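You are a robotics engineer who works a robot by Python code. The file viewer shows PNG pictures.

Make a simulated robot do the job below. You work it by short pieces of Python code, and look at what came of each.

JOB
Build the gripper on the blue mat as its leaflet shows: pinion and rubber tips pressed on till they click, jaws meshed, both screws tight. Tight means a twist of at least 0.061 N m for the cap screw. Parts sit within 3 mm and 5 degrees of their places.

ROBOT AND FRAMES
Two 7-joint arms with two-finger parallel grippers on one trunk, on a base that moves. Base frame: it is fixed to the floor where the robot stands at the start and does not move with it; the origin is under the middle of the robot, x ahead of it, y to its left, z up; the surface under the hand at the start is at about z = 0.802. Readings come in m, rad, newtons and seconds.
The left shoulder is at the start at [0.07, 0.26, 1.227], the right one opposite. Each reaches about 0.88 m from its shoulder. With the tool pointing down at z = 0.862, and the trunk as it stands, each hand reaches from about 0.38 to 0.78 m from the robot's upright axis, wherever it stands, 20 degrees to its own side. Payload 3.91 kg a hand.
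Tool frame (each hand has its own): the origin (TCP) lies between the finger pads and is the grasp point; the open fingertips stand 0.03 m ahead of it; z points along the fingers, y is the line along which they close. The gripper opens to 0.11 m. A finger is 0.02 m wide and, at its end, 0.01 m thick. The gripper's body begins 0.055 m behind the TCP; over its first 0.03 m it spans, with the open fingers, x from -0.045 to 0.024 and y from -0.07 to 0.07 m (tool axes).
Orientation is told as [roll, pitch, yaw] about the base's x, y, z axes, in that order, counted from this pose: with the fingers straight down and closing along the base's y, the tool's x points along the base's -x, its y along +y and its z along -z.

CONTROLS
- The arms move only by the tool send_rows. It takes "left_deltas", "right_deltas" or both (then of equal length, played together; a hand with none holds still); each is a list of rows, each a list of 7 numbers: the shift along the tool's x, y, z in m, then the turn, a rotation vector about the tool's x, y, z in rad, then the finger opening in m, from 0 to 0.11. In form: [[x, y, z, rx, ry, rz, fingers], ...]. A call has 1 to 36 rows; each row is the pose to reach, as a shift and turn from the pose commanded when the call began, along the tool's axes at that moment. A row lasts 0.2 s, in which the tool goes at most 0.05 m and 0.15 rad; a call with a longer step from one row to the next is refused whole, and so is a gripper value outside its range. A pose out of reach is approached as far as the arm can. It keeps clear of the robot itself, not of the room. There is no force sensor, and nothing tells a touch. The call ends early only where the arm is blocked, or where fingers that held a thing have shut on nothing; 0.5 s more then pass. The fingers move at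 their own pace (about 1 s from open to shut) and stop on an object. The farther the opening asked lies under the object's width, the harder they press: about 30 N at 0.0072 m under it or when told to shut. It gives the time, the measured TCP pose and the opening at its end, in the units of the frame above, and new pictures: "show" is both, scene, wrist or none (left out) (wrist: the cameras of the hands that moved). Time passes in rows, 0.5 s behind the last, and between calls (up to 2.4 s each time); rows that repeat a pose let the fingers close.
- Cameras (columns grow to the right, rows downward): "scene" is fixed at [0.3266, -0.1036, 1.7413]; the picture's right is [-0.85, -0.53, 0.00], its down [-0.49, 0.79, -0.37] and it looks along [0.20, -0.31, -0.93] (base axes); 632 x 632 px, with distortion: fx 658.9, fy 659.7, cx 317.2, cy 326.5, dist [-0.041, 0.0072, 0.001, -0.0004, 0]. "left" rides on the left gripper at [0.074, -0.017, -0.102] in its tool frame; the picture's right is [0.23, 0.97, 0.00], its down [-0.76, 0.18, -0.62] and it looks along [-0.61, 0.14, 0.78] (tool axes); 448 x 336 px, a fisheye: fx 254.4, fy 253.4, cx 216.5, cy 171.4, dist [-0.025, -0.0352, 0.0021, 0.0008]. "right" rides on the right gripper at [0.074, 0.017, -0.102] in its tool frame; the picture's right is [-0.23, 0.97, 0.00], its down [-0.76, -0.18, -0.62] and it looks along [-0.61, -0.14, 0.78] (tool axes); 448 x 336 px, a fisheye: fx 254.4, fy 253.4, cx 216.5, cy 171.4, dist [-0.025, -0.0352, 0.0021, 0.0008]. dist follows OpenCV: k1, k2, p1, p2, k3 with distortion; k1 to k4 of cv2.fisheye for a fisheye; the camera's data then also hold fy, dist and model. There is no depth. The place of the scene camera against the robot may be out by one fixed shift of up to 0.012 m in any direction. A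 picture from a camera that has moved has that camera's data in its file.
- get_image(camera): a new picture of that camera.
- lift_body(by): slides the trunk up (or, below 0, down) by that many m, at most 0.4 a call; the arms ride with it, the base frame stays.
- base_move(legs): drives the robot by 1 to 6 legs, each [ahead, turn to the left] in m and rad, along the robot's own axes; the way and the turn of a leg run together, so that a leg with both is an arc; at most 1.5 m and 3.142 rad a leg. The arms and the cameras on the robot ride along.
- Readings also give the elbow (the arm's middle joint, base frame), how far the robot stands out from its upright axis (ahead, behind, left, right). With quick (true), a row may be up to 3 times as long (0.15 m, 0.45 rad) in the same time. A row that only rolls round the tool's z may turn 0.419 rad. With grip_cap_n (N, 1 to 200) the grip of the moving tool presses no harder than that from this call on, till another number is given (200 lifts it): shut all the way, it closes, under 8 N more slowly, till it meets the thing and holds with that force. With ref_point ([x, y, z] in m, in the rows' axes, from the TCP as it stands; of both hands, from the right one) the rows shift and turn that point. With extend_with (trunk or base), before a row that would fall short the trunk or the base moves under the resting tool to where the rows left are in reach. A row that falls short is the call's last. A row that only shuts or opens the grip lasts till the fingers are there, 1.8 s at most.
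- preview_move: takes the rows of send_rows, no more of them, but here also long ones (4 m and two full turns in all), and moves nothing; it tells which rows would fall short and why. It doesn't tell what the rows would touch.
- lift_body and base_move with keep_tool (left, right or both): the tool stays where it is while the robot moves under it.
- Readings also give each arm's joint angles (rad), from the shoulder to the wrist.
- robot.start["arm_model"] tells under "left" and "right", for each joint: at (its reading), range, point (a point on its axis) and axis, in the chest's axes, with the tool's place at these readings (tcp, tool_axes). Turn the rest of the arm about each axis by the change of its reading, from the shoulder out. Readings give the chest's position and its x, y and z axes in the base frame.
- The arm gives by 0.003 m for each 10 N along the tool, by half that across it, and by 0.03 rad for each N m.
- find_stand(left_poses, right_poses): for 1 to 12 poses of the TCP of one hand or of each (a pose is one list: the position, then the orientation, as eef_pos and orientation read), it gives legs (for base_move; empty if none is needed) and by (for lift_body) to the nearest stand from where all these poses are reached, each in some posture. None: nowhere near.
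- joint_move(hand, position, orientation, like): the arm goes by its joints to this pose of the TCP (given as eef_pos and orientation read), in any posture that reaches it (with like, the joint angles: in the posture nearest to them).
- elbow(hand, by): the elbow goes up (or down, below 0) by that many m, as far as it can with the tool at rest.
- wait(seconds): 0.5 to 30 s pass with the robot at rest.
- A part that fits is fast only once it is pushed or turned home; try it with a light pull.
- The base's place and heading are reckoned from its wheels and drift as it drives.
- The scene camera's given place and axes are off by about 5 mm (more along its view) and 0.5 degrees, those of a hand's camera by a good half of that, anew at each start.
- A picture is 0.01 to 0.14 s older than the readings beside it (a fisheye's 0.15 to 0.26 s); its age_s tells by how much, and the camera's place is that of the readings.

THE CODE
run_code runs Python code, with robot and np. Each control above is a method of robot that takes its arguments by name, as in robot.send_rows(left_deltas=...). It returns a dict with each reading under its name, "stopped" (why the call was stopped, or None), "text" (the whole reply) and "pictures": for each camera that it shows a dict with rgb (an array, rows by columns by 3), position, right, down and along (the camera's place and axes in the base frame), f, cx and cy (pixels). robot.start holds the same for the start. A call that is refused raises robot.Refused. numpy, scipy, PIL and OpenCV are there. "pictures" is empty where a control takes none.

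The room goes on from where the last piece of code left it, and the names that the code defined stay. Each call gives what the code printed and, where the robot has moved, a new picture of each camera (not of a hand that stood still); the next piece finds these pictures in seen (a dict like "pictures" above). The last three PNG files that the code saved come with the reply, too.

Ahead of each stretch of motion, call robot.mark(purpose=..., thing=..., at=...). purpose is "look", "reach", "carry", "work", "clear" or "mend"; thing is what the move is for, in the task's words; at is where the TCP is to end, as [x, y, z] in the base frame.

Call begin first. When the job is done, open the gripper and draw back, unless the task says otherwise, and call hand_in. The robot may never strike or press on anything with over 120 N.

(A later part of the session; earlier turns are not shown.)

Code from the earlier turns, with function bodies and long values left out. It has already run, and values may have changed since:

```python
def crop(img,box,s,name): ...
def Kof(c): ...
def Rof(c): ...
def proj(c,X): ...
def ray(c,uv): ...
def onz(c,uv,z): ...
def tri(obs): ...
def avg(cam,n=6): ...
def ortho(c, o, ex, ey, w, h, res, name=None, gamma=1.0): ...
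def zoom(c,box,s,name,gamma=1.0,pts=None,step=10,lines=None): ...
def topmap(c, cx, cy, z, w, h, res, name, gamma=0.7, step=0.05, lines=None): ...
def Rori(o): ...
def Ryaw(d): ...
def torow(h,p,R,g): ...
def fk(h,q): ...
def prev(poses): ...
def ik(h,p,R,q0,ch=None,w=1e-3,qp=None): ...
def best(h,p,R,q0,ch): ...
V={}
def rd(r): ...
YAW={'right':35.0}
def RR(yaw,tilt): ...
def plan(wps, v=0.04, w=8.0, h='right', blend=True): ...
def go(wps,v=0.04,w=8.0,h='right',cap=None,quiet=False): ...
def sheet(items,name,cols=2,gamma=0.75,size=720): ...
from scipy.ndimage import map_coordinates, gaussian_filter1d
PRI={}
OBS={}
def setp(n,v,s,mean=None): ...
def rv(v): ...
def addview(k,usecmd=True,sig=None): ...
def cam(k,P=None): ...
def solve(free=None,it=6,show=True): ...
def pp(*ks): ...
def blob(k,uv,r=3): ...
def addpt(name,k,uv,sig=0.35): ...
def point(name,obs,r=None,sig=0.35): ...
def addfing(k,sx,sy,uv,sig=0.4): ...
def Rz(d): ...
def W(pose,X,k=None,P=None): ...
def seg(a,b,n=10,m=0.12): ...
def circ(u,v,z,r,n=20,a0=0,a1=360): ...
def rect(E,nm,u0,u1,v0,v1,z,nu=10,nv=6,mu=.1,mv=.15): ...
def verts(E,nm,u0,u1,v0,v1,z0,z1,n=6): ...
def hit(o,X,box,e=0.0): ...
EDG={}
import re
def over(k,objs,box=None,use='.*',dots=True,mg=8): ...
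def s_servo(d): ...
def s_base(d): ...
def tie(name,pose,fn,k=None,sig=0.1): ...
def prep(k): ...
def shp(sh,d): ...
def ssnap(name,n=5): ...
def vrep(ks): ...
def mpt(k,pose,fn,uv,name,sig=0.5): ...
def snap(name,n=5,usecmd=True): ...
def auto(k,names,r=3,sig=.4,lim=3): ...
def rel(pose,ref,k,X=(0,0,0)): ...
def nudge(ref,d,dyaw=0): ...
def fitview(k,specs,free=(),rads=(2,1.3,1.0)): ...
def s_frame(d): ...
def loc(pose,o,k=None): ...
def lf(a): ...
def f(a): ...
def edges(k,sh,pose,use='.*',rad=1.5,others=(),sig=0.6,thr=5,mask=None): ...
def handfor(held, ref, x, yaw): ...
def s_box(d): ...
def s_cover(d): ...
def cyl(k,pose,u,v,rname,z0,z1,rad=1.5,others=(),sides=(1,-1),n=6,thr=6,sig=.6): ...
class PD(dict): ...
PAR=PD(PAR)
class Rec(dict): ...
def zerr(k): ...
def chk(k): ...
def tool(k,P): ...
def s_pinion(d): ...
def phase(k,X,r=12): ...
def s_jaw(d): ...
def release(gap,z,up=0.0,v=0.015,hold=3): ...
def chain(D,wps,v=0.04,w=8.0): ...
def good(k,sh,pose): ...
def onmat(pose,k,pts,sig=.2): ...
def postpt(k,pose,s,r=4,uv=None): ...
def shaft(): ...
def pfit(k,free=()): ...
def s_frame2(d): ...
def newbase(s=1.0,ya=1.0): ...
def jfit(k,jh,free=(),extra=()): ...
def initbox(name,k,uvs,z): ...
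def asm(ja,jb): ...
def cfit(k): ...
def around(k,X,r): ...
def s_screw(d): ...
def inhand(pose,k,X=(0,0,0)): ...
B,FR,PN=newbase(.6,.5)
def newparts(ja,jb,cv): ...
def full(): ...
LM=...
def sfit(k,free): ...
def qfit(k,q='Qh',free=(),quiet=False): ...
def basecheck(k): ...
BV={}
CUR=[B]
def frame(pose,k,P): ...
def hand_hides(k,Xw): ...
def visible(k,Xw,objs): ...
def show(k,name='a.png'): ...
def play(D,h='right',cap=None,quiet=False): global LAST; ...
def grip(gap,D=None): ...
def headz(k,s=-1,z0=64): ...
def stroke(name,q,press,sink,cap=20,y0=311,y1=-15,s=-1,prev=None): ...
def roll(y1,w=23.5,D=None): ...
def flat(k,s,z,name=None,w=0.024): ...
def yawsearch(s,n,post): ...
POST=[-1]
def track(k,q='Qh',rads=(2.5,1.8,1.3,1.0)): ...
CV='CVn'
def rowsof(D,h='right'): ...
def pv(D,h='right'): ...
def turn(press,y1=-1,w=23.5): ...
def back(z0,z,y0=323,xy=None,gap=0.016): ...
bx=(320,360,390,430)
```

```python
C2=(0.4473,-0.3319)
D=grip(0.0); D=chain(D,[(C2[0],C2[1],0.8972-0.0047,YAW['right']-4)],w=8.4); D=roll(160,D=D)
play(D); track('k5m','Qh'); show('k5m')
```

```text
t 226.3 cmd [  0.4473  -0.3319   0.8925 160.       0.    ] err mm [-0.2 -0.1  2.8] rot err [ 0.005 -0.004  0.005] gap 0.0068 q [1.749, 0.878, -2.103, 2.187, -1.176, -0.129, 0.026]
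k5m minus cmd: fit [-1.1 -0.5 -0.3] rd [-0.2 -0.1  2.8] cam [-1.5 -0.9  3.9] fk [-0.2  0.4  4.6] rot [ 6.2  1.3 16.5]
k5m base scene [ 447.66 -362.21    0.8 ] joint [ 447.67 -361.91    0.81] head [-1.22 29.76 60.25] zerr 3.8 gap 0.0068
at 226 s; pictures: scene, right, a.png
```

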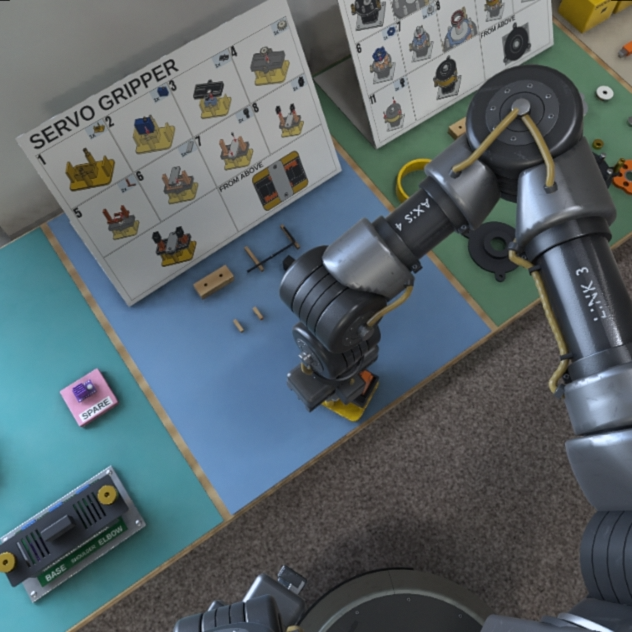

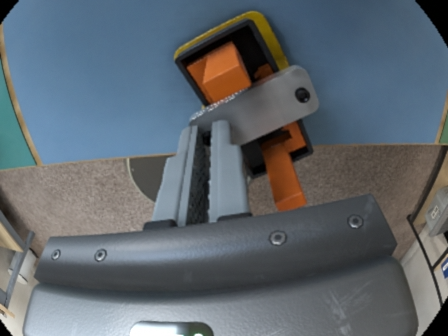

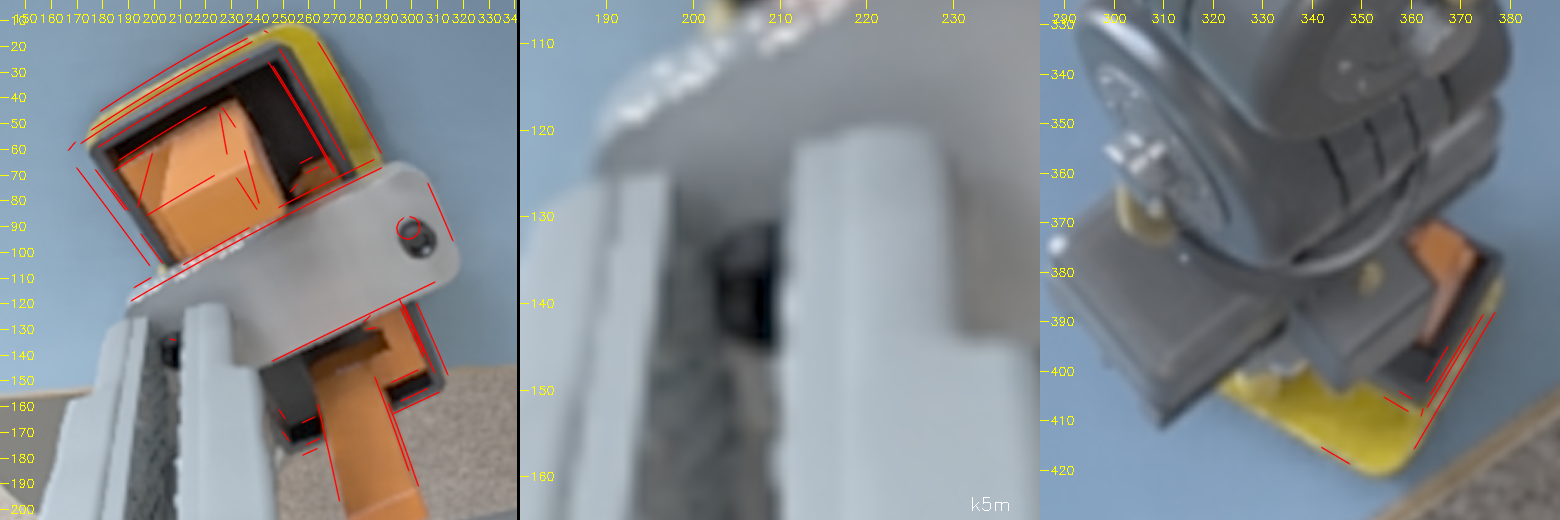

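```python
def clr(*ks):
    for key in [x for x in OBS if isinstance(x,tuple) and x[0]=='e' and x[1] in ks]: OBS.pop(key); EDG.pop(key,None)
def score(k,specs):
    s=0
    for sp in specs:
        key=('e',k,sp[0],sp[1])
        if key in OBS: r=OBS[key](PAR); s+=np.exp(-r*r/0.5).sum()
    return s
def track2(k,q='Qh',dy=(0,),post=None,specs=None,lm=True):
    if k not in V: snap(k)
    specs=full() if specs is None else specs; post=POST[0] if post is None else post
    if 'fixed' not in V[k]:
        c=V[k]; ze=zerr(k)
        if abs(ze)>1.2: c['tp'][2]=c['cmd'][0][2]+ze*1e-3
        c['fixed']=1
    PRI['v_'+k][1][:]=[.8,.8,1.0,3,3,12]
    b=PAR[CUR[0]].copy(); piv=b[:2]+(Rz(b[3])@[0,post*30,0])[:2]; n='B_'+k; res=[]
    for d in dy:
        clr(k,'S_'+k); a=b.copy(); a[3]+=d; a[:2]=piv-(Rz(a[3])@[0,post*30,0])[:2]
        setp(n,a,[1.5,1.5,1e-4,3,1e-4,1e-4]); BV[k]=BV['S_'+k]=n; PAR['v_'+k][:]=0
        fitview(k,specs+(LM if lm else []),[n],rads=(3.5,2.5,1.8,1.3,1.0)); res.append((score(k,specs),PAR[n].copy(),PAR['v_'+k].copy()))
    print([round(r[0]) for r in res]); r=max(res,key=lambda r:r[0]); PAR[n][:]=r[1]; PRI[n][0][:]=r[1]; PAR['v_'+k][:]=r[2]; CUR[0]=n
    fitview(k,specs+(LM if lm else []),[n],rads=(1.2,1.0)); vrep([k])
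    print(k,'base',PAR[n][[0,1,3]].round(2),q,rel(q,B,k),'zerr',round(zerr(k),1),'gap',V[k]['rd']['g'])
track2('k5m',dy=(-4,0,4)); sheet([over('k5m',[(s[0],s[1]) for s in full()])],'a.png',gamma=.6,size=700,cols=1)
```

```text
[133, 64, 34]
k5m minus cmd: fit [-0.3 -1.1  3.1] rd [-0.2 -0.1  2.8] cam [-1.5 -0.9  3.9] fk [-0.2  0.4  4.6] rot [-5.4 -6.8  4.2]
k5m base [ 446.01 -363.92   -2.22] Qh (array([-0.05, 30.79, 63.59]), array([162.46,   0.47,   0.16])) zerr 3.8 gap 0.0068
at 226 s; pictures: a.png
```

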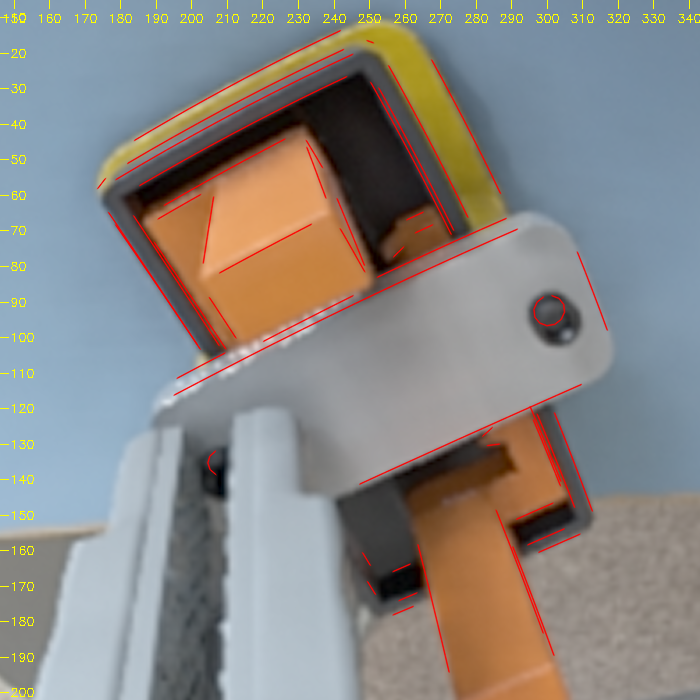

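```python
D=roll(2,w=20); D=roll(0,D=D)
play(D); snap('k5a'); ssnap('S_k5a'); track2('k5a',dy=(-8,-4,0,4))
bx=(320,360,390,430)
sheet([over('k5a',[(s[0],s[1]) for s in full()]),('k5a',(185,110,235,160)),('k5m',(185,110,235,160)),('S_k4s',bx),('S_k5m',bx),('S_k5a',bx)],'a.png',gamma=.55,size=520,cols=3)
```

```text
t 228.8 cmd [ 0.4473 -0.3319  0.8925  0.      0.    ] err mm [-1.4  1.3  2.3] rot err [0.    0.    0.008] gap 0.0068 q [1.707, 0.89, -2.028, 2.187, -1.232, -0.129, 2.82]
[24, 31, 113, 112]
k5a minus cmd: fit [-0.6  0.8  2.3] rd [-1.4  1.3  2.3] cam [-0.3  1.2  3. ] fk [-0.6  1.   2.8] rot [-1.6  1.3 22.3]
k5a base [ 448.54 -361.79    2.49] Qh (array([-0.44, 30.7 , 62.87]), array([-1.21,  0.07, -0.09])) zerr 2.7 gap 0.0068
at 229 s; pictures: scene, right, a.png
```

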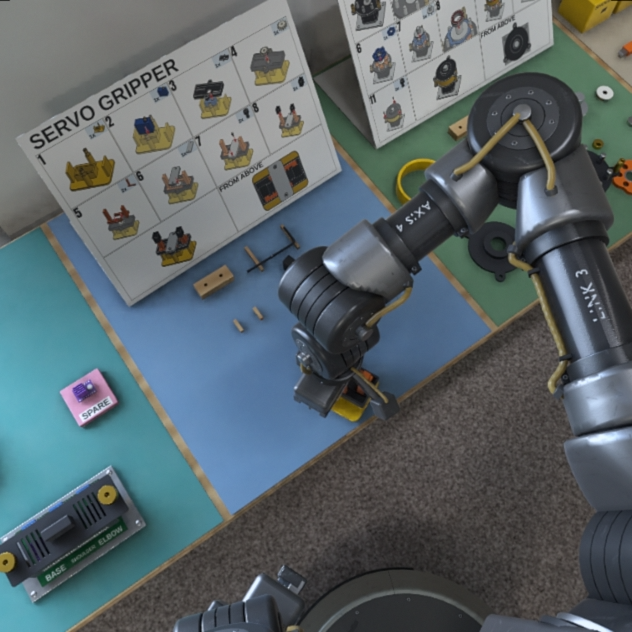

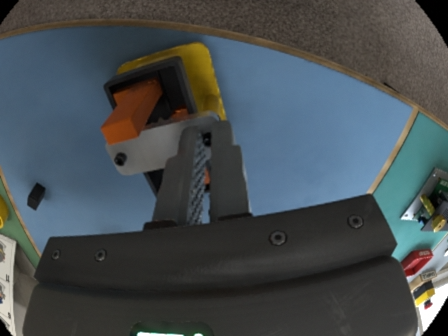

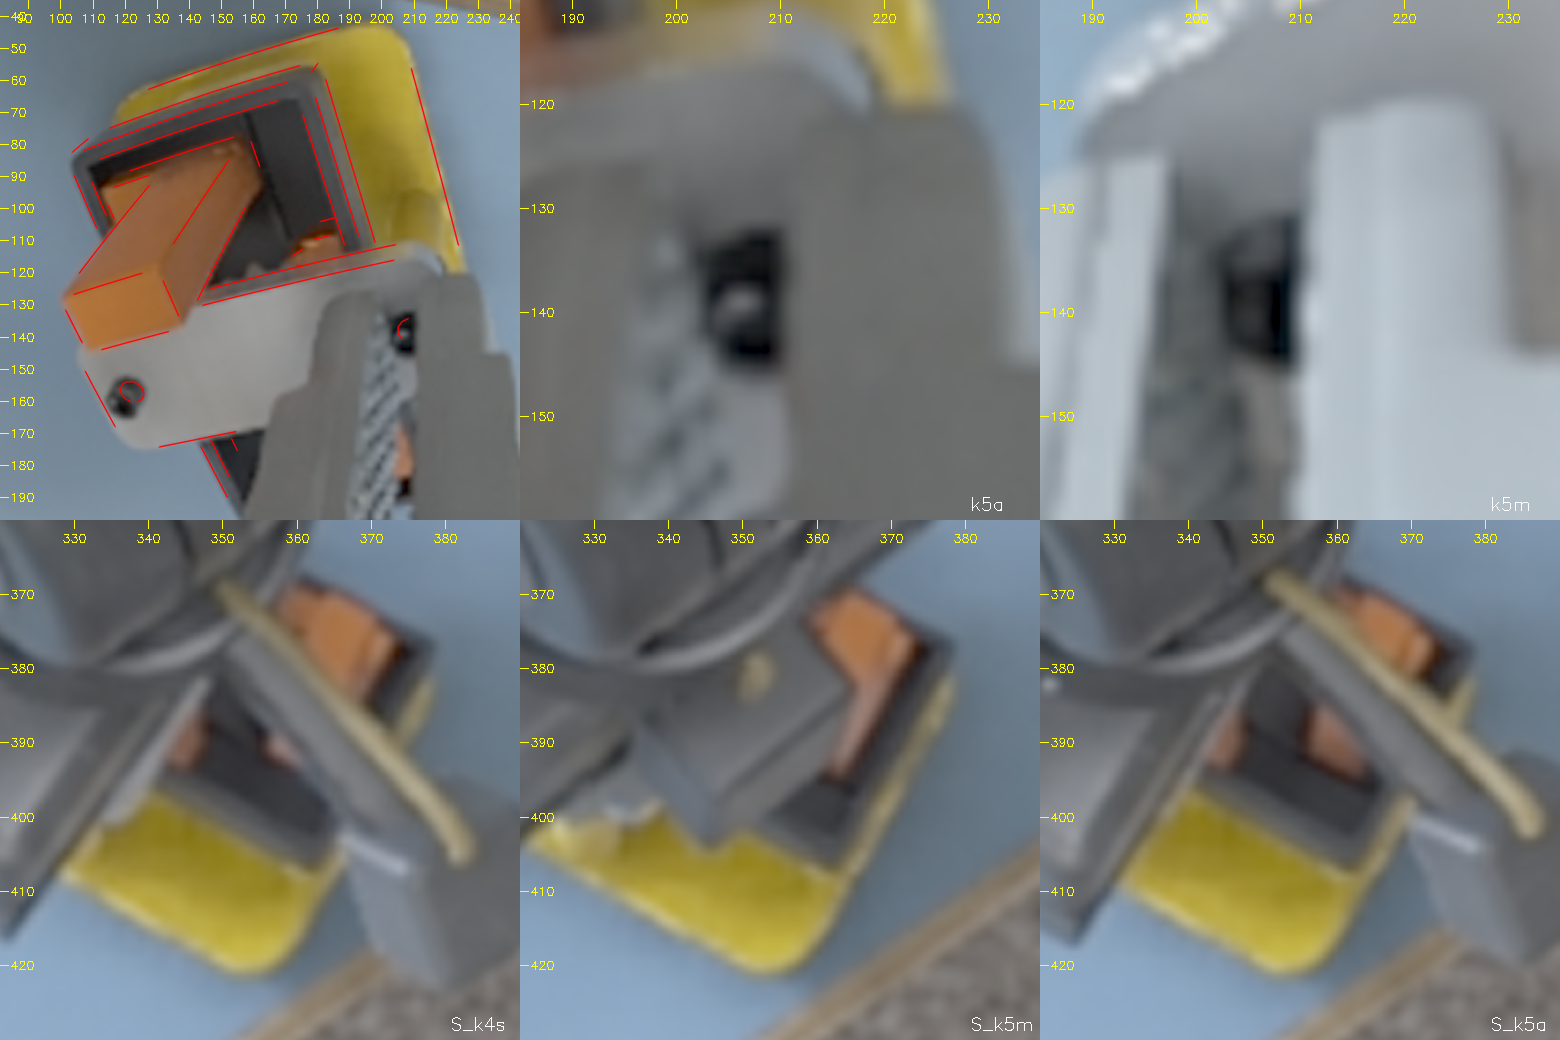

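```python
C2=(0.4472,-0.3315)
D=back(0.8948,0.8970,324); D=roll(327,D=D)
play(D); snap('k5b'); ssnap('S_k5b'); track2('k5b',dy=(-2,1,4)); headz('k5b',1,62)
for k in ('k3b','k4b'):
    sv=CUR[0]; track2(k,dy=(-2,1,4)); OBS.pop(('e',k,'screw','Q_'+k),None); headz(k,1,62.5); CUR[0]=sv
sheet([(k,(185,110,235,160)) for k in ('k3b','k4b','k5b')],'a.png',gamma=.5,size=520,cols=3)
```

```text
t 233.1 cmd [  0.4472  -0.3315   0.897  327.       0.016 ] err mm [-0.1 -0.1 -0.1] rot err [-0.001 -0.003 -0.005] gap 0.0159 q [1.792, 0.857, -2.166, 2.194, -1.136, -0.127, -2.866]
[90, 90, 90]
k5b minus cmd: fit [-0.3 -0.6 -0.6] rd [-0.1 -0.1 -0.1] cam [-0.1 -0.7 -0.2] fk [ 0.6  0.7 -0.7] rot [-4.4 -1.9 -3.6]
k5b base [ 448.84 -363.28    3.73] Qh (array([ 0.23, 31.03, 64.4 ]), array([-36.94,  -0.23,  -0.15])) zerr -0.4 gap 0.0159
k5b head underside at [ 0.16 30.01 61.73] in hand [  0.64  -0.85 -33.18]
[88, 88, 89]
k3b minus cmd: fit [-0.2 -0.4 -0.3] rd [-1.3 -0.5 -0.3] cam [-0.1  0.2  0.7] fk [0.3 2.5 0.4] rot [-4.1 -2.3  5.2]
k3b base [ 449.78 -363.09    5.68] Qh (array([ 0.65, 30.88, 65.27]), array([-38.38,  -0.24,  -0.12])) zerr 0.3 gap 0.0158
k3b head underside at [ 0.17 30.01 62.93] in hand [  0.25  -0.98 -32.84]
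[104, 104, 104]
k4b minus cmd: fit [-0.  -0.6 -0.5] rd [ 0.2 -0.6 -1.4] cam [-0.1 -0.2 -0.1] fk [-1.  -0.2 -0.8] rot [-3.3  0.7  4.9]
k4b base [ 449.14 -363.67    3.09] Qh (array([-0.43, 31.32, 64.78]), array([-35.81,  -0.07,  -0.18])) zerr -0.7 gap 0.0161
k4b head underside at [ 0.16 30.01 62.16] in hand [  1.34  -0.7  -33.13]
at 233 s; pictures: scene, right, a.png
```

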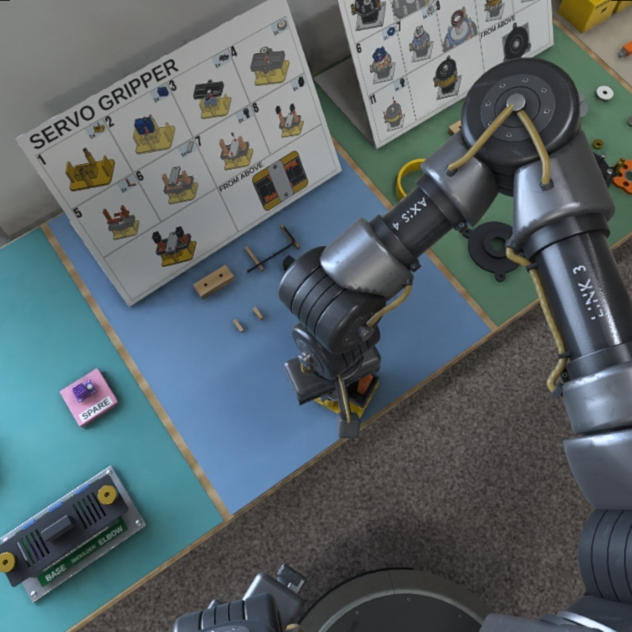

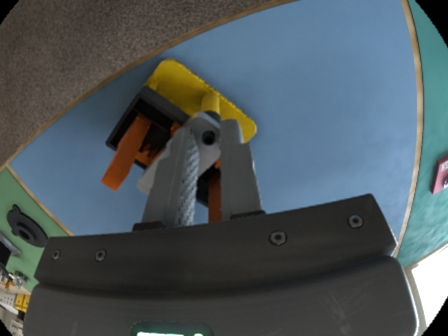

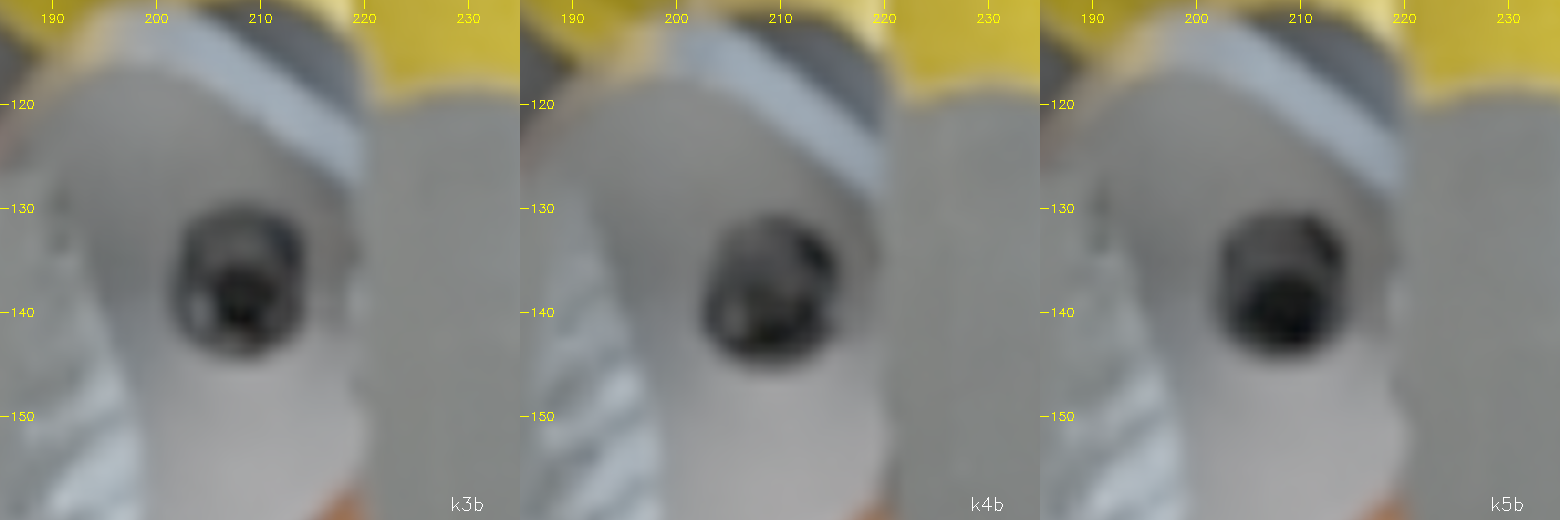

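```python
D=grip(0.0); D=roll(297,w=8,D=D)
play(D); snap('k6a'); ssnap('S_k6a'); track2('k6a',dy=(-30,-24,-18,-12,-6,0))
bx=(310,355,390,435)
sheet([over('k6a',[(s[0],s[1]) for s in full()]),('S_k5b',bx),('S_k6a',bx)],'a.png',gamma=.55,size=520,cols=3)
```

```text
t 235.4 cmd [  0.4472  -0.3315   0.897  297.       0.    ] err mm [0.1 0.3 0.2] rot err [-0.001  0.002  0.003] gap 0.0071 q [1.791, 0.853, -2.162, 2.19, -1.141, -0.12, -2.347]
[100, 99, 19, 12, 13, 10]
k6a minus cmd: fit [-0.3  0.4 -0.3] rd [0.1 0.3 0.2] cam [-0.4  0.5  0.4] fk [ 1.3  1.1 -0.1] rot [0.9 1.7 1.9]
k6a base [ 433.79 -359.6   -24.92] Qh (array([-0.11, 31.3 , 64.75]), array([-37.97,   0.09,  -0.06])) zerr 0.1 gap 0.0071
at 235 s; pictures: scene, right, a.png
```

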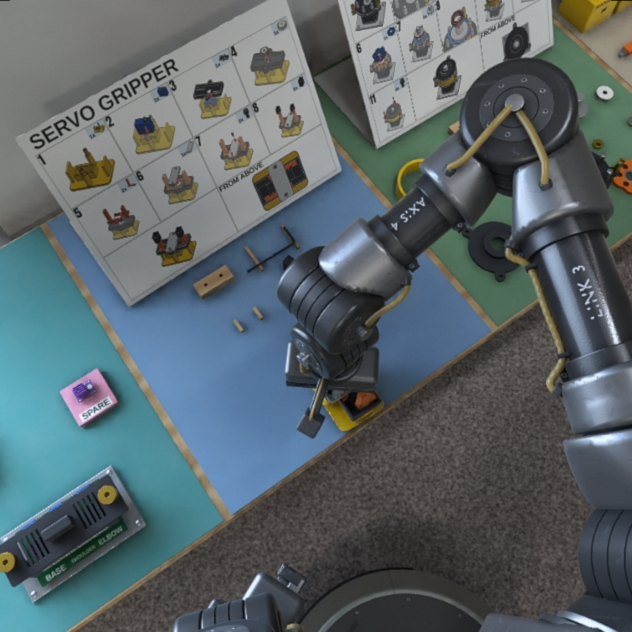

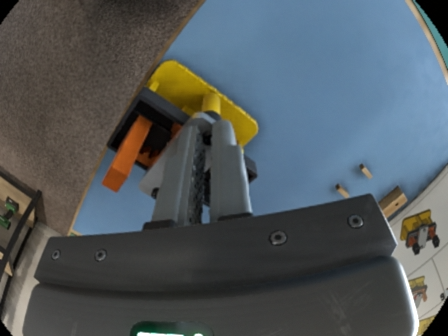

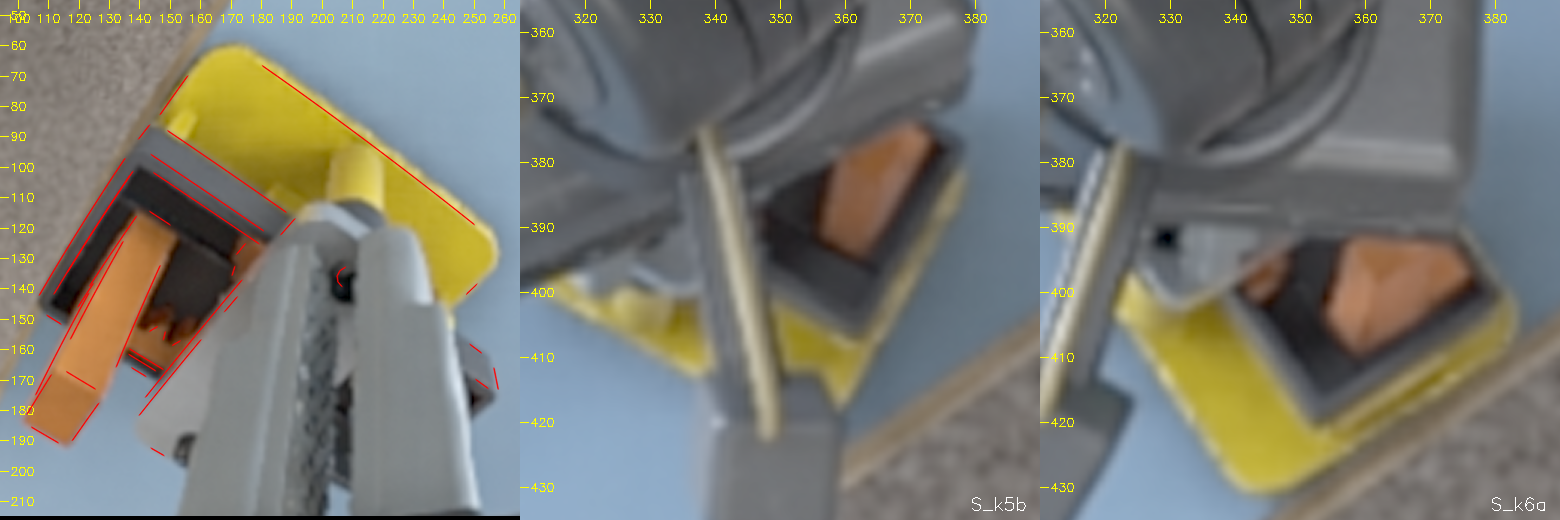

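```python
print({k:PAR[k][[0,1,3]].round(1) for k in PAR if re.fullmatch(r'B\d*',k)})
D=plan([(None,None,0.8970-0.0055)],v=0.003); D=np.vstack([D,D[-1:]]); D=roll(257,w=10,D=D); D=roll(158,w=20,D=D); D=roll(155,D=D)
play(D); snap('k6b'); ssnap('S_k6b'); track2('k6b',dy=(-12,-8,-4,0))
bx=(310,355,390,435)
sheet([over('k6b',[(s[0],s[1]) for s in full()]),('S_k6a',bx),('S_k6b',bx)],'a.png',gamma=.55,size=520,cols=3)
```

```text
{'B0': array([ 452.8, -363.5,   55.6]), 'B1': array([ 453.7, -362.8,   55.6]), 'B2': array([ 453.6, -362.9,   55.7]), 'B3': array([ 454. , -363. ,   55.6]), 'B4': array([ 453.8, -362.9,   55.7]), 'B5': array([ 453.6, -362.9,   55.7])}
t 238.9 cmd [  0.4472  -0.3315   0.8915 155.       0.    ] err mm [-0.8  1.5  4.4] rot err [-0.001 -0.     0.007] gap 0.0071 q [1.731, 0.876, -2.077, 2.185, -1.196, -0.131, 0.117]
[26, 33, 137, 137]
k6b minus cmd: fit [-1.   0.   2.8] rd [-0.8  1.5  4.4] cam [-1.9  0.6  4.6] fk [-0.3  1.1  3.6] rot [-8.8 -0.7  4.1]
k6b base [ 433.15 -359.51  -27.56] Qh (array([-1.36, 30.67, 62.29]), array([-177.2 ,    0.25,    0.44])) zerr 4.2 gap 0.0071
at 239 s; pictures: scene, right, a.png
```

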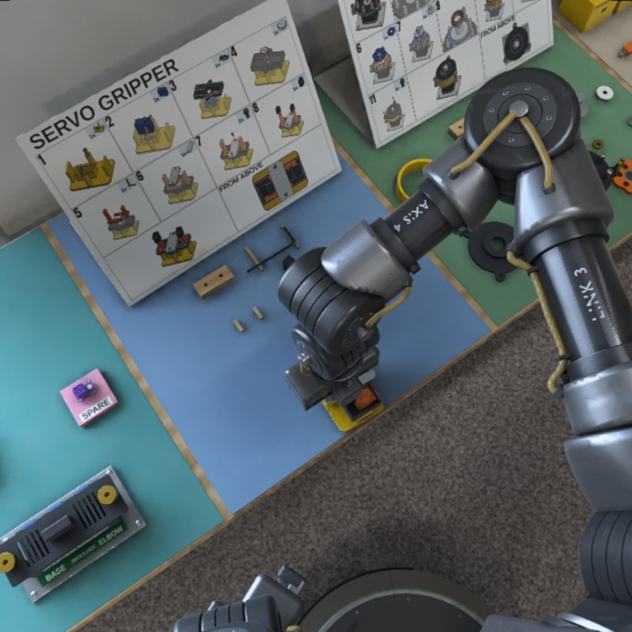

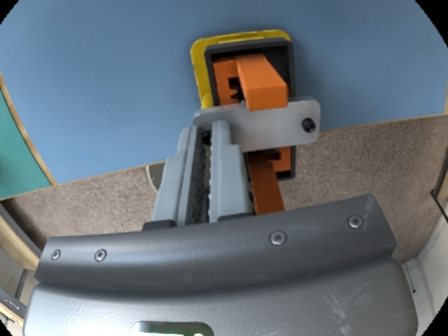

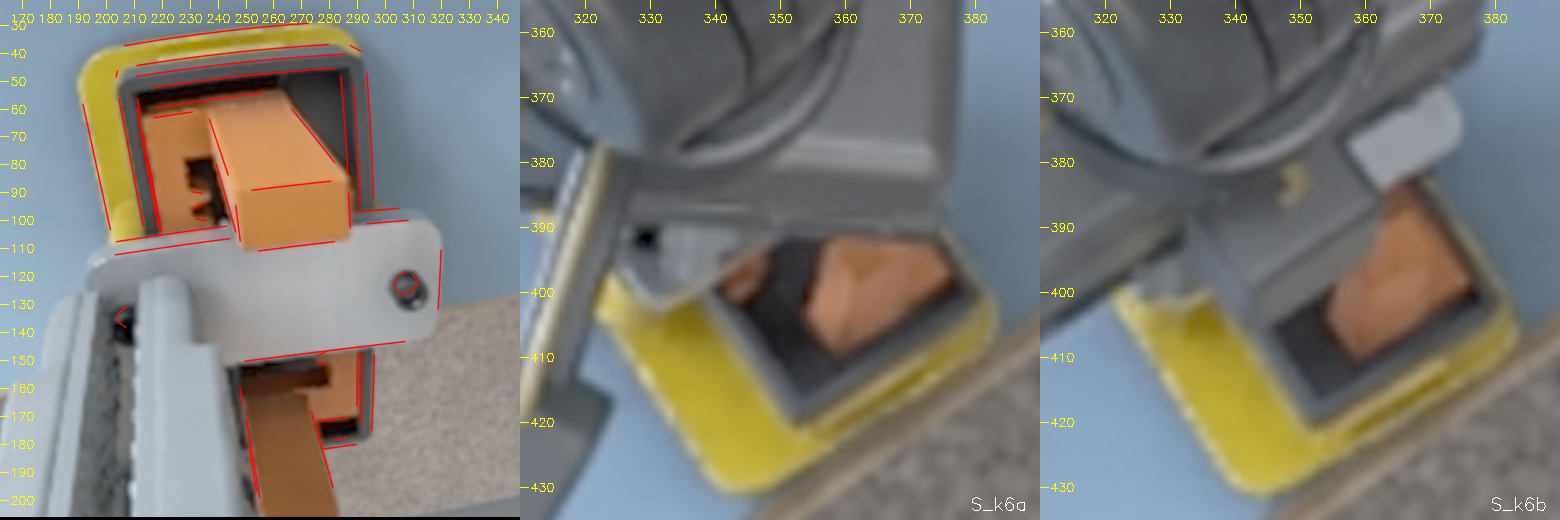

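```python
vv=Rz(-25.5)@[0,1,0]; C1=(0.4468-0.06*vv[0],-0.3311-0.06*vv[1]); print(C1)
robot.mark(purpose='reach',thing='first screw',at=[C1[0],C1[1],0.897])
D=plan([(None,None,0.8948)],v=0.005); D=grip(0.016,D)
D=chain(D,[(C2[0]-0.002*vv[0],C2[1]-0.002*vv[1],0.9035),(C1[0]+0.015*vv[0],C1[1]+0.015*vv[1],0.9045,175),(C1[0],C1[1],0.9035,205),(C1[0],C1[1],0.8975,232),(C1[0],C1[1],0.8972,233)],v=[0.005,0.016,0.012,0.004,0.0003],w=8.4)
if pv(D): play(D)
POST[0]=-1
snap('l1'); ssnap('S_l1'); track2('l1',dy=(-2,2)); headz('l1',-1,63)
sheet([over('l1',[(s[0],s[1]) for s in full()]),('l1',(185,110,235,160))],'a.png',gamma=.55,size=600,cols=2)
```

```text
(np.float64(0.4209693341915023), np.float64(-0.38525511706099164))
every row is in reach
t 242.4 cmd [  0.421   -0.3853   0.8972 233.       0.016 ] err mm [-0.6  0.2  1.2] rot err [0.    0.005 0.001] gap 0.0163 q [1.785, 1.054, -2.133, 2.227, -1.206, -0.134, -1.379]
[136, 140]
l1 minus cmd: fit [-0.4  0.2 -0.4] rd [-0.6  0.2  1.2] cam [-1.3 -0.8  1.6] fk [-0.6  1.3  0.7] rot [-1.5  4.7 -6.6]
l1 base [ 433.36 -358.68  -26.1 ] Qh (array([  0.03, -29.53,  64.85]), array([-101.28,   -0.23,   -0.16])) zerr 1.2 gap 0.0163
l1 head underside at [  0.03 -30.    64.03] in hand [  0.56   0.09 -31.32]
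at 242 s; pictures: scene, right, a.png
```

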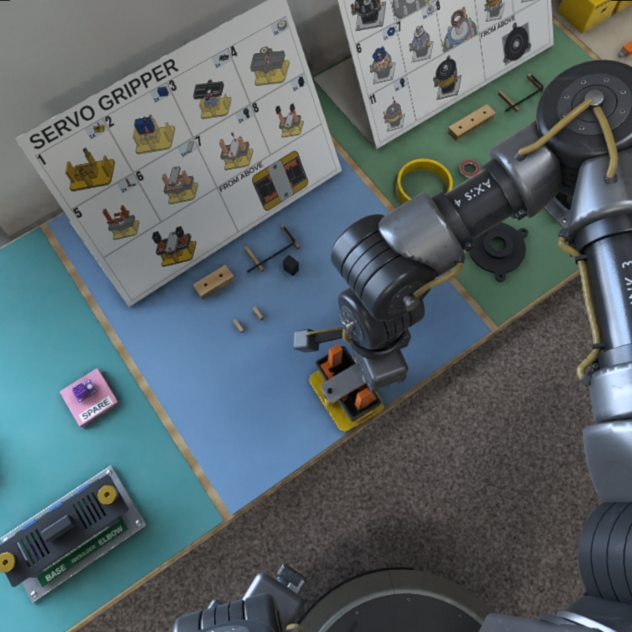

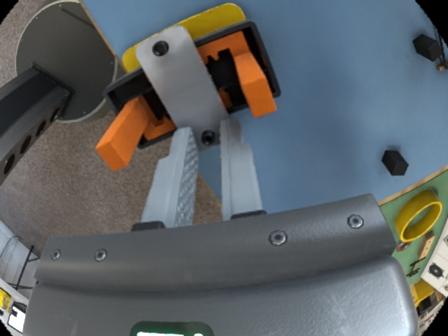

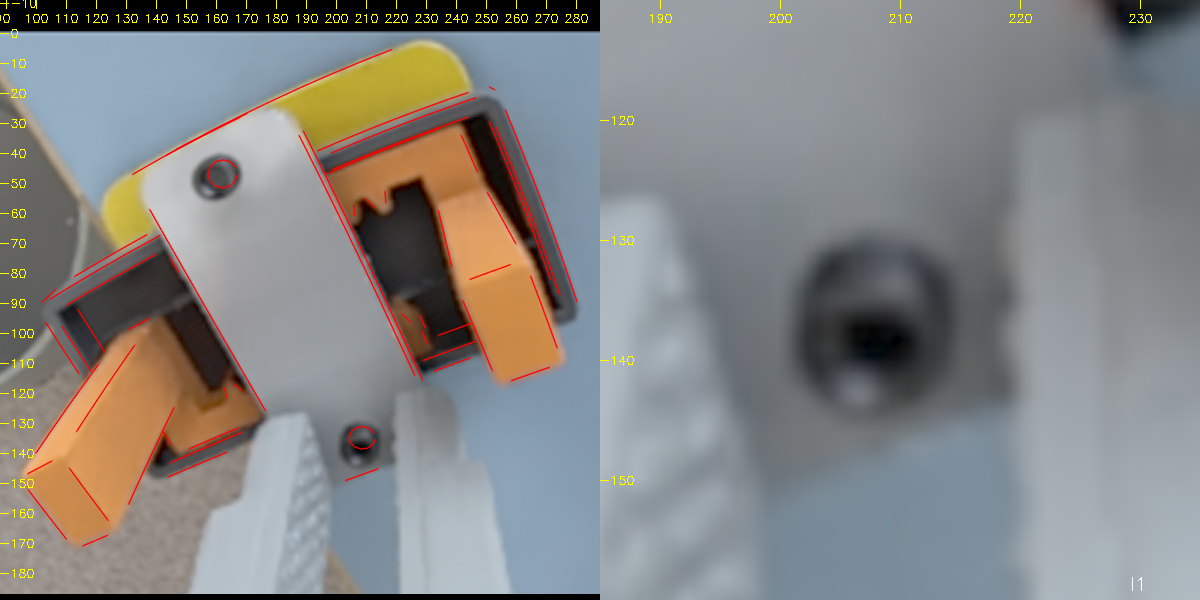

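```python
from scipy.optimize import least_squares
def headobs(k,s,z0=62.8):
    c=cam(k); t0,R0=frame(B,k,PAR); cb=R0.T@(c['position']*1e3-t0)
    ctr=np.array([0,s*30+0.5,z0+2.2]); u0=proj(c,W(B,ctr[None],k))[0]
    a=np.asarray(V[k]['rgb'],float).mean(2); pts=[]
    cyl=np.vstack([circ(0,s*30+.5,z0,3.9,24),circ(0,s*30+.5,z0+4.4,3.9,24)]); uv=proj(c,W(B,cyl,k))
    for th in np.radians(np.arange(0,360,15)):
        n=np.array([np.cos(th),np.sin(th)]); R_=((uv-u0)@n).max(); ts=np.arange(R_-2.6,R_+2.2,0.1)
        I=map_coordinates(a,[u0[1]+n[1]*ts,u0[0]+n[0]*ts],order=3); G=I[10:]-I[:-10]; j=G.argmax()
        if 0<j<len(G)-1 and G[j]>6: pts.append(u0+n*ts[5:-5][j])
    return np.array(pts)
def cylres(k,pts,x,r,h):
    from scipy.spatial import ConvexHull
    c=cam(k); cyl=np.vstack([circ(x[0],x[1],x[2],r,36),circ(x[0],x[1],x[2]+h,r,36)]); uv=proj(c,W(B,cyl,k)); H=ConvexHull(uv).equations
    return (pts@H[:,:2].T+H[:,2]).max(1)
HV={-1:['h4b','h5b','h6b','h7b','i1','k1b','k3a','k4s','k5m','k5a','k6b','l1'],1:['k5b','l1']}
HO={(k,s):headobs(k,s) for s in HV for k in HV[s]}
def hfit():
    f=lambda p:np.concatenate([cylres(k,P_,p[0:3] if s<0 else p[3:6],p[6],p[7]) for (k,s),P_ in HO.items()])
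    r=least_squares(f,[0,-30,63,0,30,63,3.9,4.3],loss='soft_l1',f_scale=0.3,diff_step=None); print(r.x.round(2),np.sqrt(np.mean(r.fun**2))); return r.x
hp=hfit()
for (k,s),P_ in HO.items():
    x=hp[0:3] if s<0 else hp[3:6]
    r=least_squares(lambda z:cylres(k,P_,[x[0],x[1],z[0]],hp[6],hp[7]),[63],loss='soft_l1',f_scale=0.3); print(k,s,len(P_),r.x.round(2))
print('cover top',PAR[CV][2]+PAR['cover'][2])
```

```text
[ -0.68 -29.51  62.79  -0.01  30.71  62.79   3.85   4.6 ] 0.3071875501783313
h4b -1 24 [62.99]
h5b -1 24 [62.37]
h6b -1 24 [62.97]
h7b -1 22 [62.81]
i1 -1 24 [62.77]
k1b -1 22 [63.1]
k3a -1 23 [62.72]
k4s -1 22 [62.67]
k5m -1 23 [62.87]
k5a -1 23 [63.06]
k6b -1 23 [62.6]
l1 -1 22 [62.38]
k5b 1 24 [62.75]
l1 1 24 [62.93]
cover top 62.58411009711647
at 242 s; pictures: none, as the robot has not moved
```

```python
robot.mark(purpose='work',thing='first screw',at=[C1[0],C1[1],0.895])
D=grip(0.0); D=roll(221,w=6,D=D)
play(D,cap=200); snap('l2'); ssnap('S_l2'); track2('l2',dy=(-12,-8,-4,0))
bx=(300,335,400,435)
sheet([over('l2',[(s[0],s[1]) for s in full()]),('S_l1',bx),('S_l2',bx)],'a.png',gamma=.55,size=520,cols=3)
```

```text
t 243.7 cmd [  0.421   -0.3853   0.8972 221.       0.    ] err mm [-0.7 -0.1  1.1] rot err [0.004 0.002 0.003] gap 0.0067 q [1.777, 1.059, -2.121, 2.225, -1.211, -0.138, -1.175]
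[38, 53, 142, 142]
l2 minus cmd: fit [ 0.1 -0.2 -0.2] rd [-0.7 -0.1  1.1] cam [-0.8 -0.2  1.1] fk [0.3 0.5 0.7] rot [ 0.6 -0.5  7.6]
l2 base [ 435.09 -360.04  -28.19] Qh (array([ -0.39, -29.05,  65.08]), array([-110.37,    0.05,   -0.01])) zerr 1.0 gap 0.0067
at 244 s; pictures: scene, right, a.png
```

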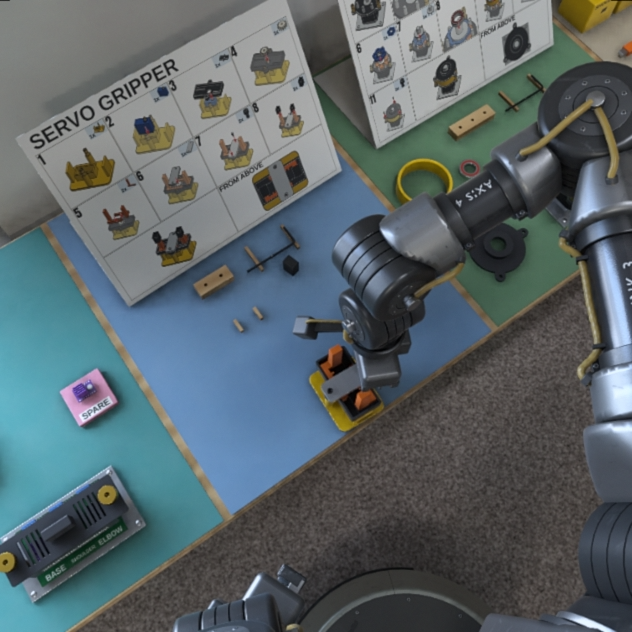

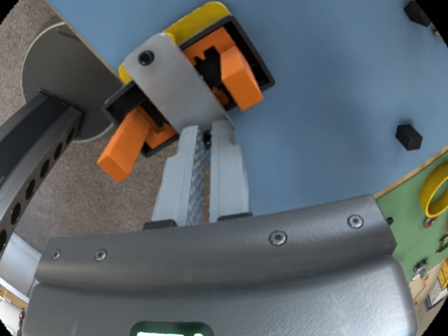

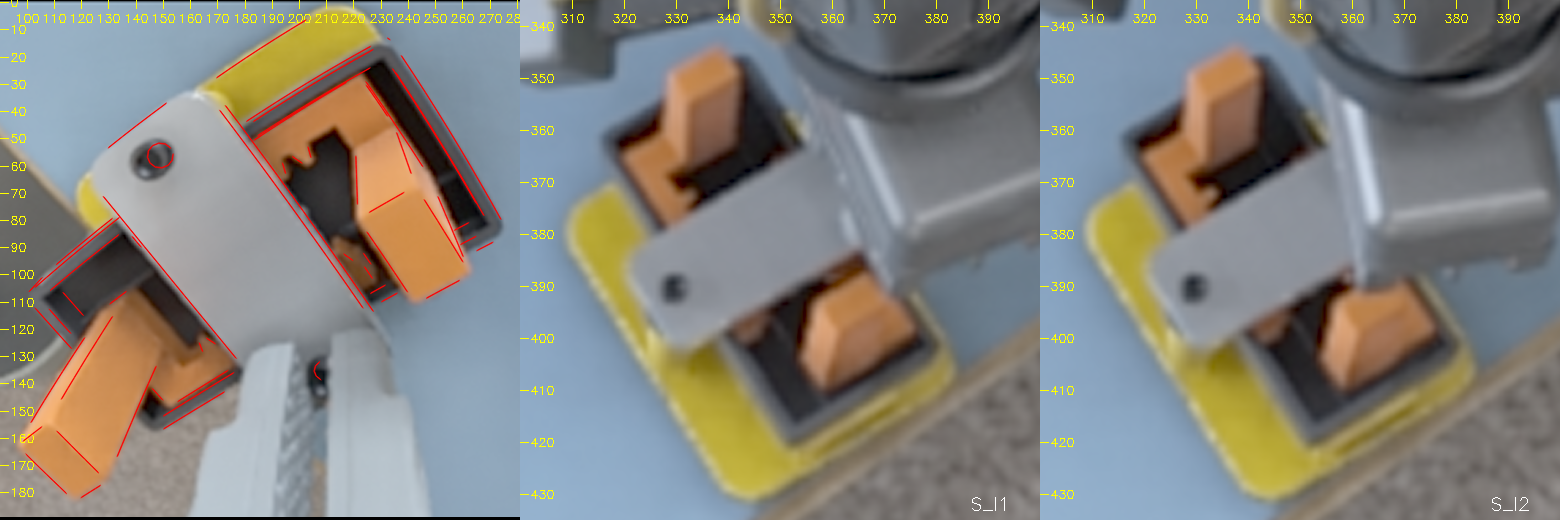

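```python
D=plan([(None,None,0.8972-0.0052),(None,None,0.8972-0.0055)],v=[0.003,0.0003])
play(D); snap('l3'); ssnap('S_l3'); track2('l3',dy=(0,2))
for nm,y in (('l4',186),('l5',153)):
    D=roll(y+2,w=10); D=roll(y,D=D); play(D); snap(nm); ssnap('S_'+nm); track2(nm,dy=(-8,-4,0,3))
bx=(300,335,400,435)
sheet([(k,(185,110,235,160)) for k in ('l3','l4','l5')]+[('S_'+k,bx) for k in ('l3','l4','l5')],'a.png',gamma=.55,size=520,cols=3)
```

```text
t 244.7 cmd [  0.421   -0.3853   0.8917 221.       0.    ] err mm [-0.8 -0.2  6.5] rot err [-0.001 -0.001 -0.001] gap 0.0067 q [1.773, 1.058, -2.119, 2.224, -1.211, -0.143, -1.173]
[156, 156]
l3 minus cmd: fit [-1.   0.5  5.3] rd [-0.8 -0.2  6.5] cam [-1.9 -0.3  5.5] fk [-0.3  1.   5.6] rot [-0.5 -2.7  1.4]
l3 base [ 433.27 -358.93  -26.7 ] Qh (array([ -0.22, -29.09,  65.02]), array([-112.22,    0.1 ,    0.13])) zerr 5.9 gap 0.0067
t 246.3 cmd [  0.421   -0.3853   0.8917 186.       0.    ] err mm [0.3 0.9 5.2] rot err [ 0.002 -0.003  0.008] gap 0.0067 q [1.772, 1.061, -2.114, 2.225, -1.215, -0.143, -0.572]
[28, 124, 125, 121]
l4 minus cmd: fit [-0.1  0.4  5. ] rd [0.3 0.9 5.2] cam [-1.1 -0.8  5.7] fk [-0.6  0.3  5.8] rot [-4.8 -6.6 19.3]
l4 base [ 433.82 -359.01  -26.75] Qh (array([  0.19, -28.99,  64.73]), array([-146.14,    0.35,    0.31])) zerr 5.6 gap 0.0067
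t 247.9 cmd [  0.421   -0.3853   0.8917 153.       0.    ] err mm [0.2 0.9 5.3] rot err [-0.    -0.004 -0.001] gap 0.0069 q [1.763, 1.058, -2.11, 2.224, -1.215, -0.148, 0.016]
[37, 51, 115, 114]
l5 minus cmd: fit [-0.7 -0.6  5.7] rd [0.2 0.9 5.3] cam [-2.7 -1.1  6. ] fk [-0.7  1.1  5.5] rot [-5.5 -4.6 -0.4]
l5 base [ 433.64 -359.38  -27.05] Qh (array([  0.26, -29.79,  65.44]), array([-179.97,    0.38,    0.16])) zerr 5.6 gap 0.0069
at 248 s; pictures: scene, right, a.png
```

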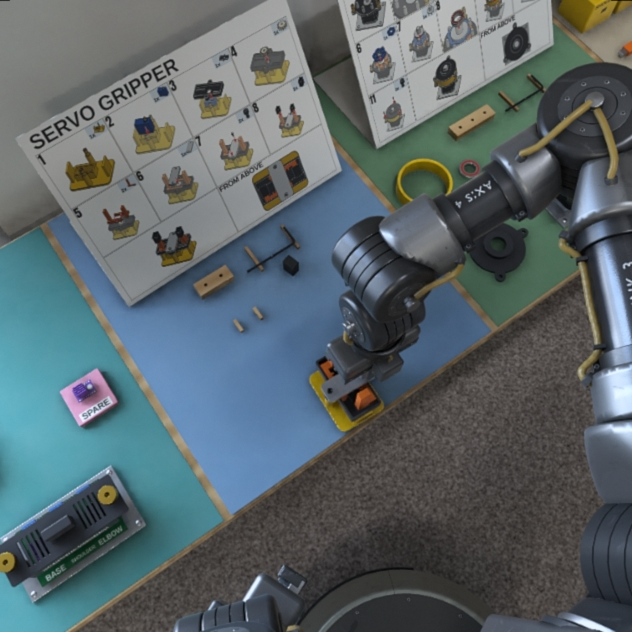

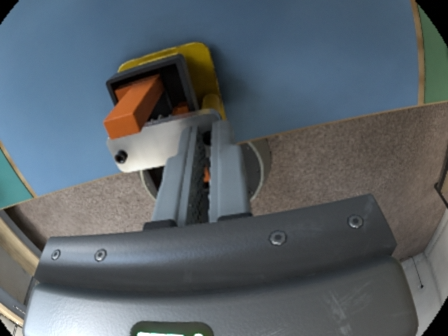

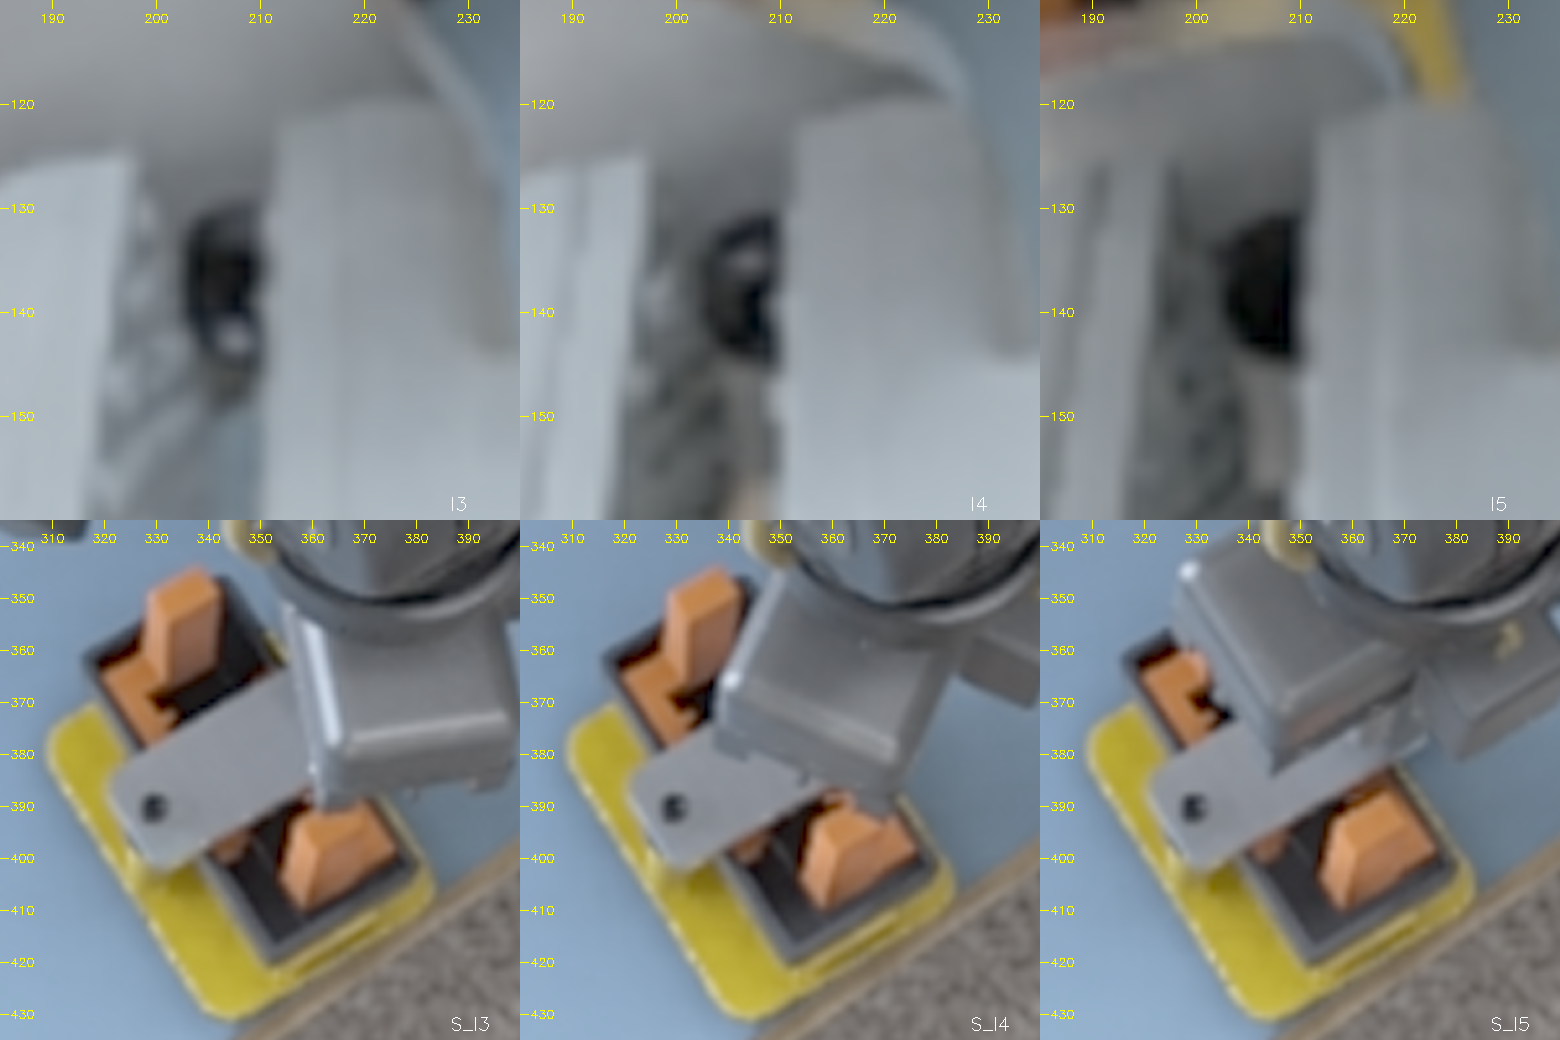

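```python
for nm,y in (('l6',78),('l7',-5)):
    D=roll(y+3,w=18); D=roll(y,D=D); play(D); snap(nm); ssnap('S_'+nm); track2(nm,dy=(-8,-4,0,3))
    if rel('Qh',B,nm)[0][2]<63.2 or PAR[CUR[0]][3]<-33: break
bx=(300,335,400,435)
ks=[k for k in ('l5','l6','l7') if k in V]
sheet([(k,(185,110,235,160)) for k in ks]+[('S_'+k,bx) for k in ks],'a.png',gamma=.55,size=520,cols=len(ks))
```

```text
t 249.6 cmd [ 0.421  -0.3853  0.8917 78.      0.    ] err mm [-0.2  0.8  5.3] rot err [-0.002 -0.006 -0.002] gap 0.0066 q [1.77, 1.059, -2.11, 2.229, -1.22, -0.145, 1.33]
[28, 83, 84, 83]
l6 minus cmd: fit [-0.9  0.5  5.2] rd [-0.2  0.8  5.3] cam [-1.8  1.   6.1] fk [-0.9  0.2  6. ] rot [-5.8 -1.2  4.3]
l6 base [ 434.01 -358.03  -26.18] Qh (array([ -0.67, -30.18,  64.94]), array([104.42,   0.31,  -0.14])) zerr 5.8 gap 0.0066
t 251.6 cmd [ 0.421  -0.3853  0.8917 -5.      0.    ] err mm [-0.1  1.2  5.3] rot err [-0.    -0.005  0.004] gap 0.0066 q [1.735, 1.07, -2.058, 2.229, -1.246, -0.148, 2.768]
[33, 124, 123, 122]
l7 minus cmd: fit [-0.3  0.8  4.8] rd [-0.1  1.2  5.3] cam [-0.4  0.7  3.9] fk [-0.8  0.4  5.9] rot [-0.9 -1.  14. ]
l7 base [ 434.09 -358.7   -26.56] Qh (array([ -0.37, -28.99,  64.52]), array([22.36, -0.06, -0.05])) zerr 5.1 gap 0.0066
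at 252 s; pictures: scene, right, a.png
```

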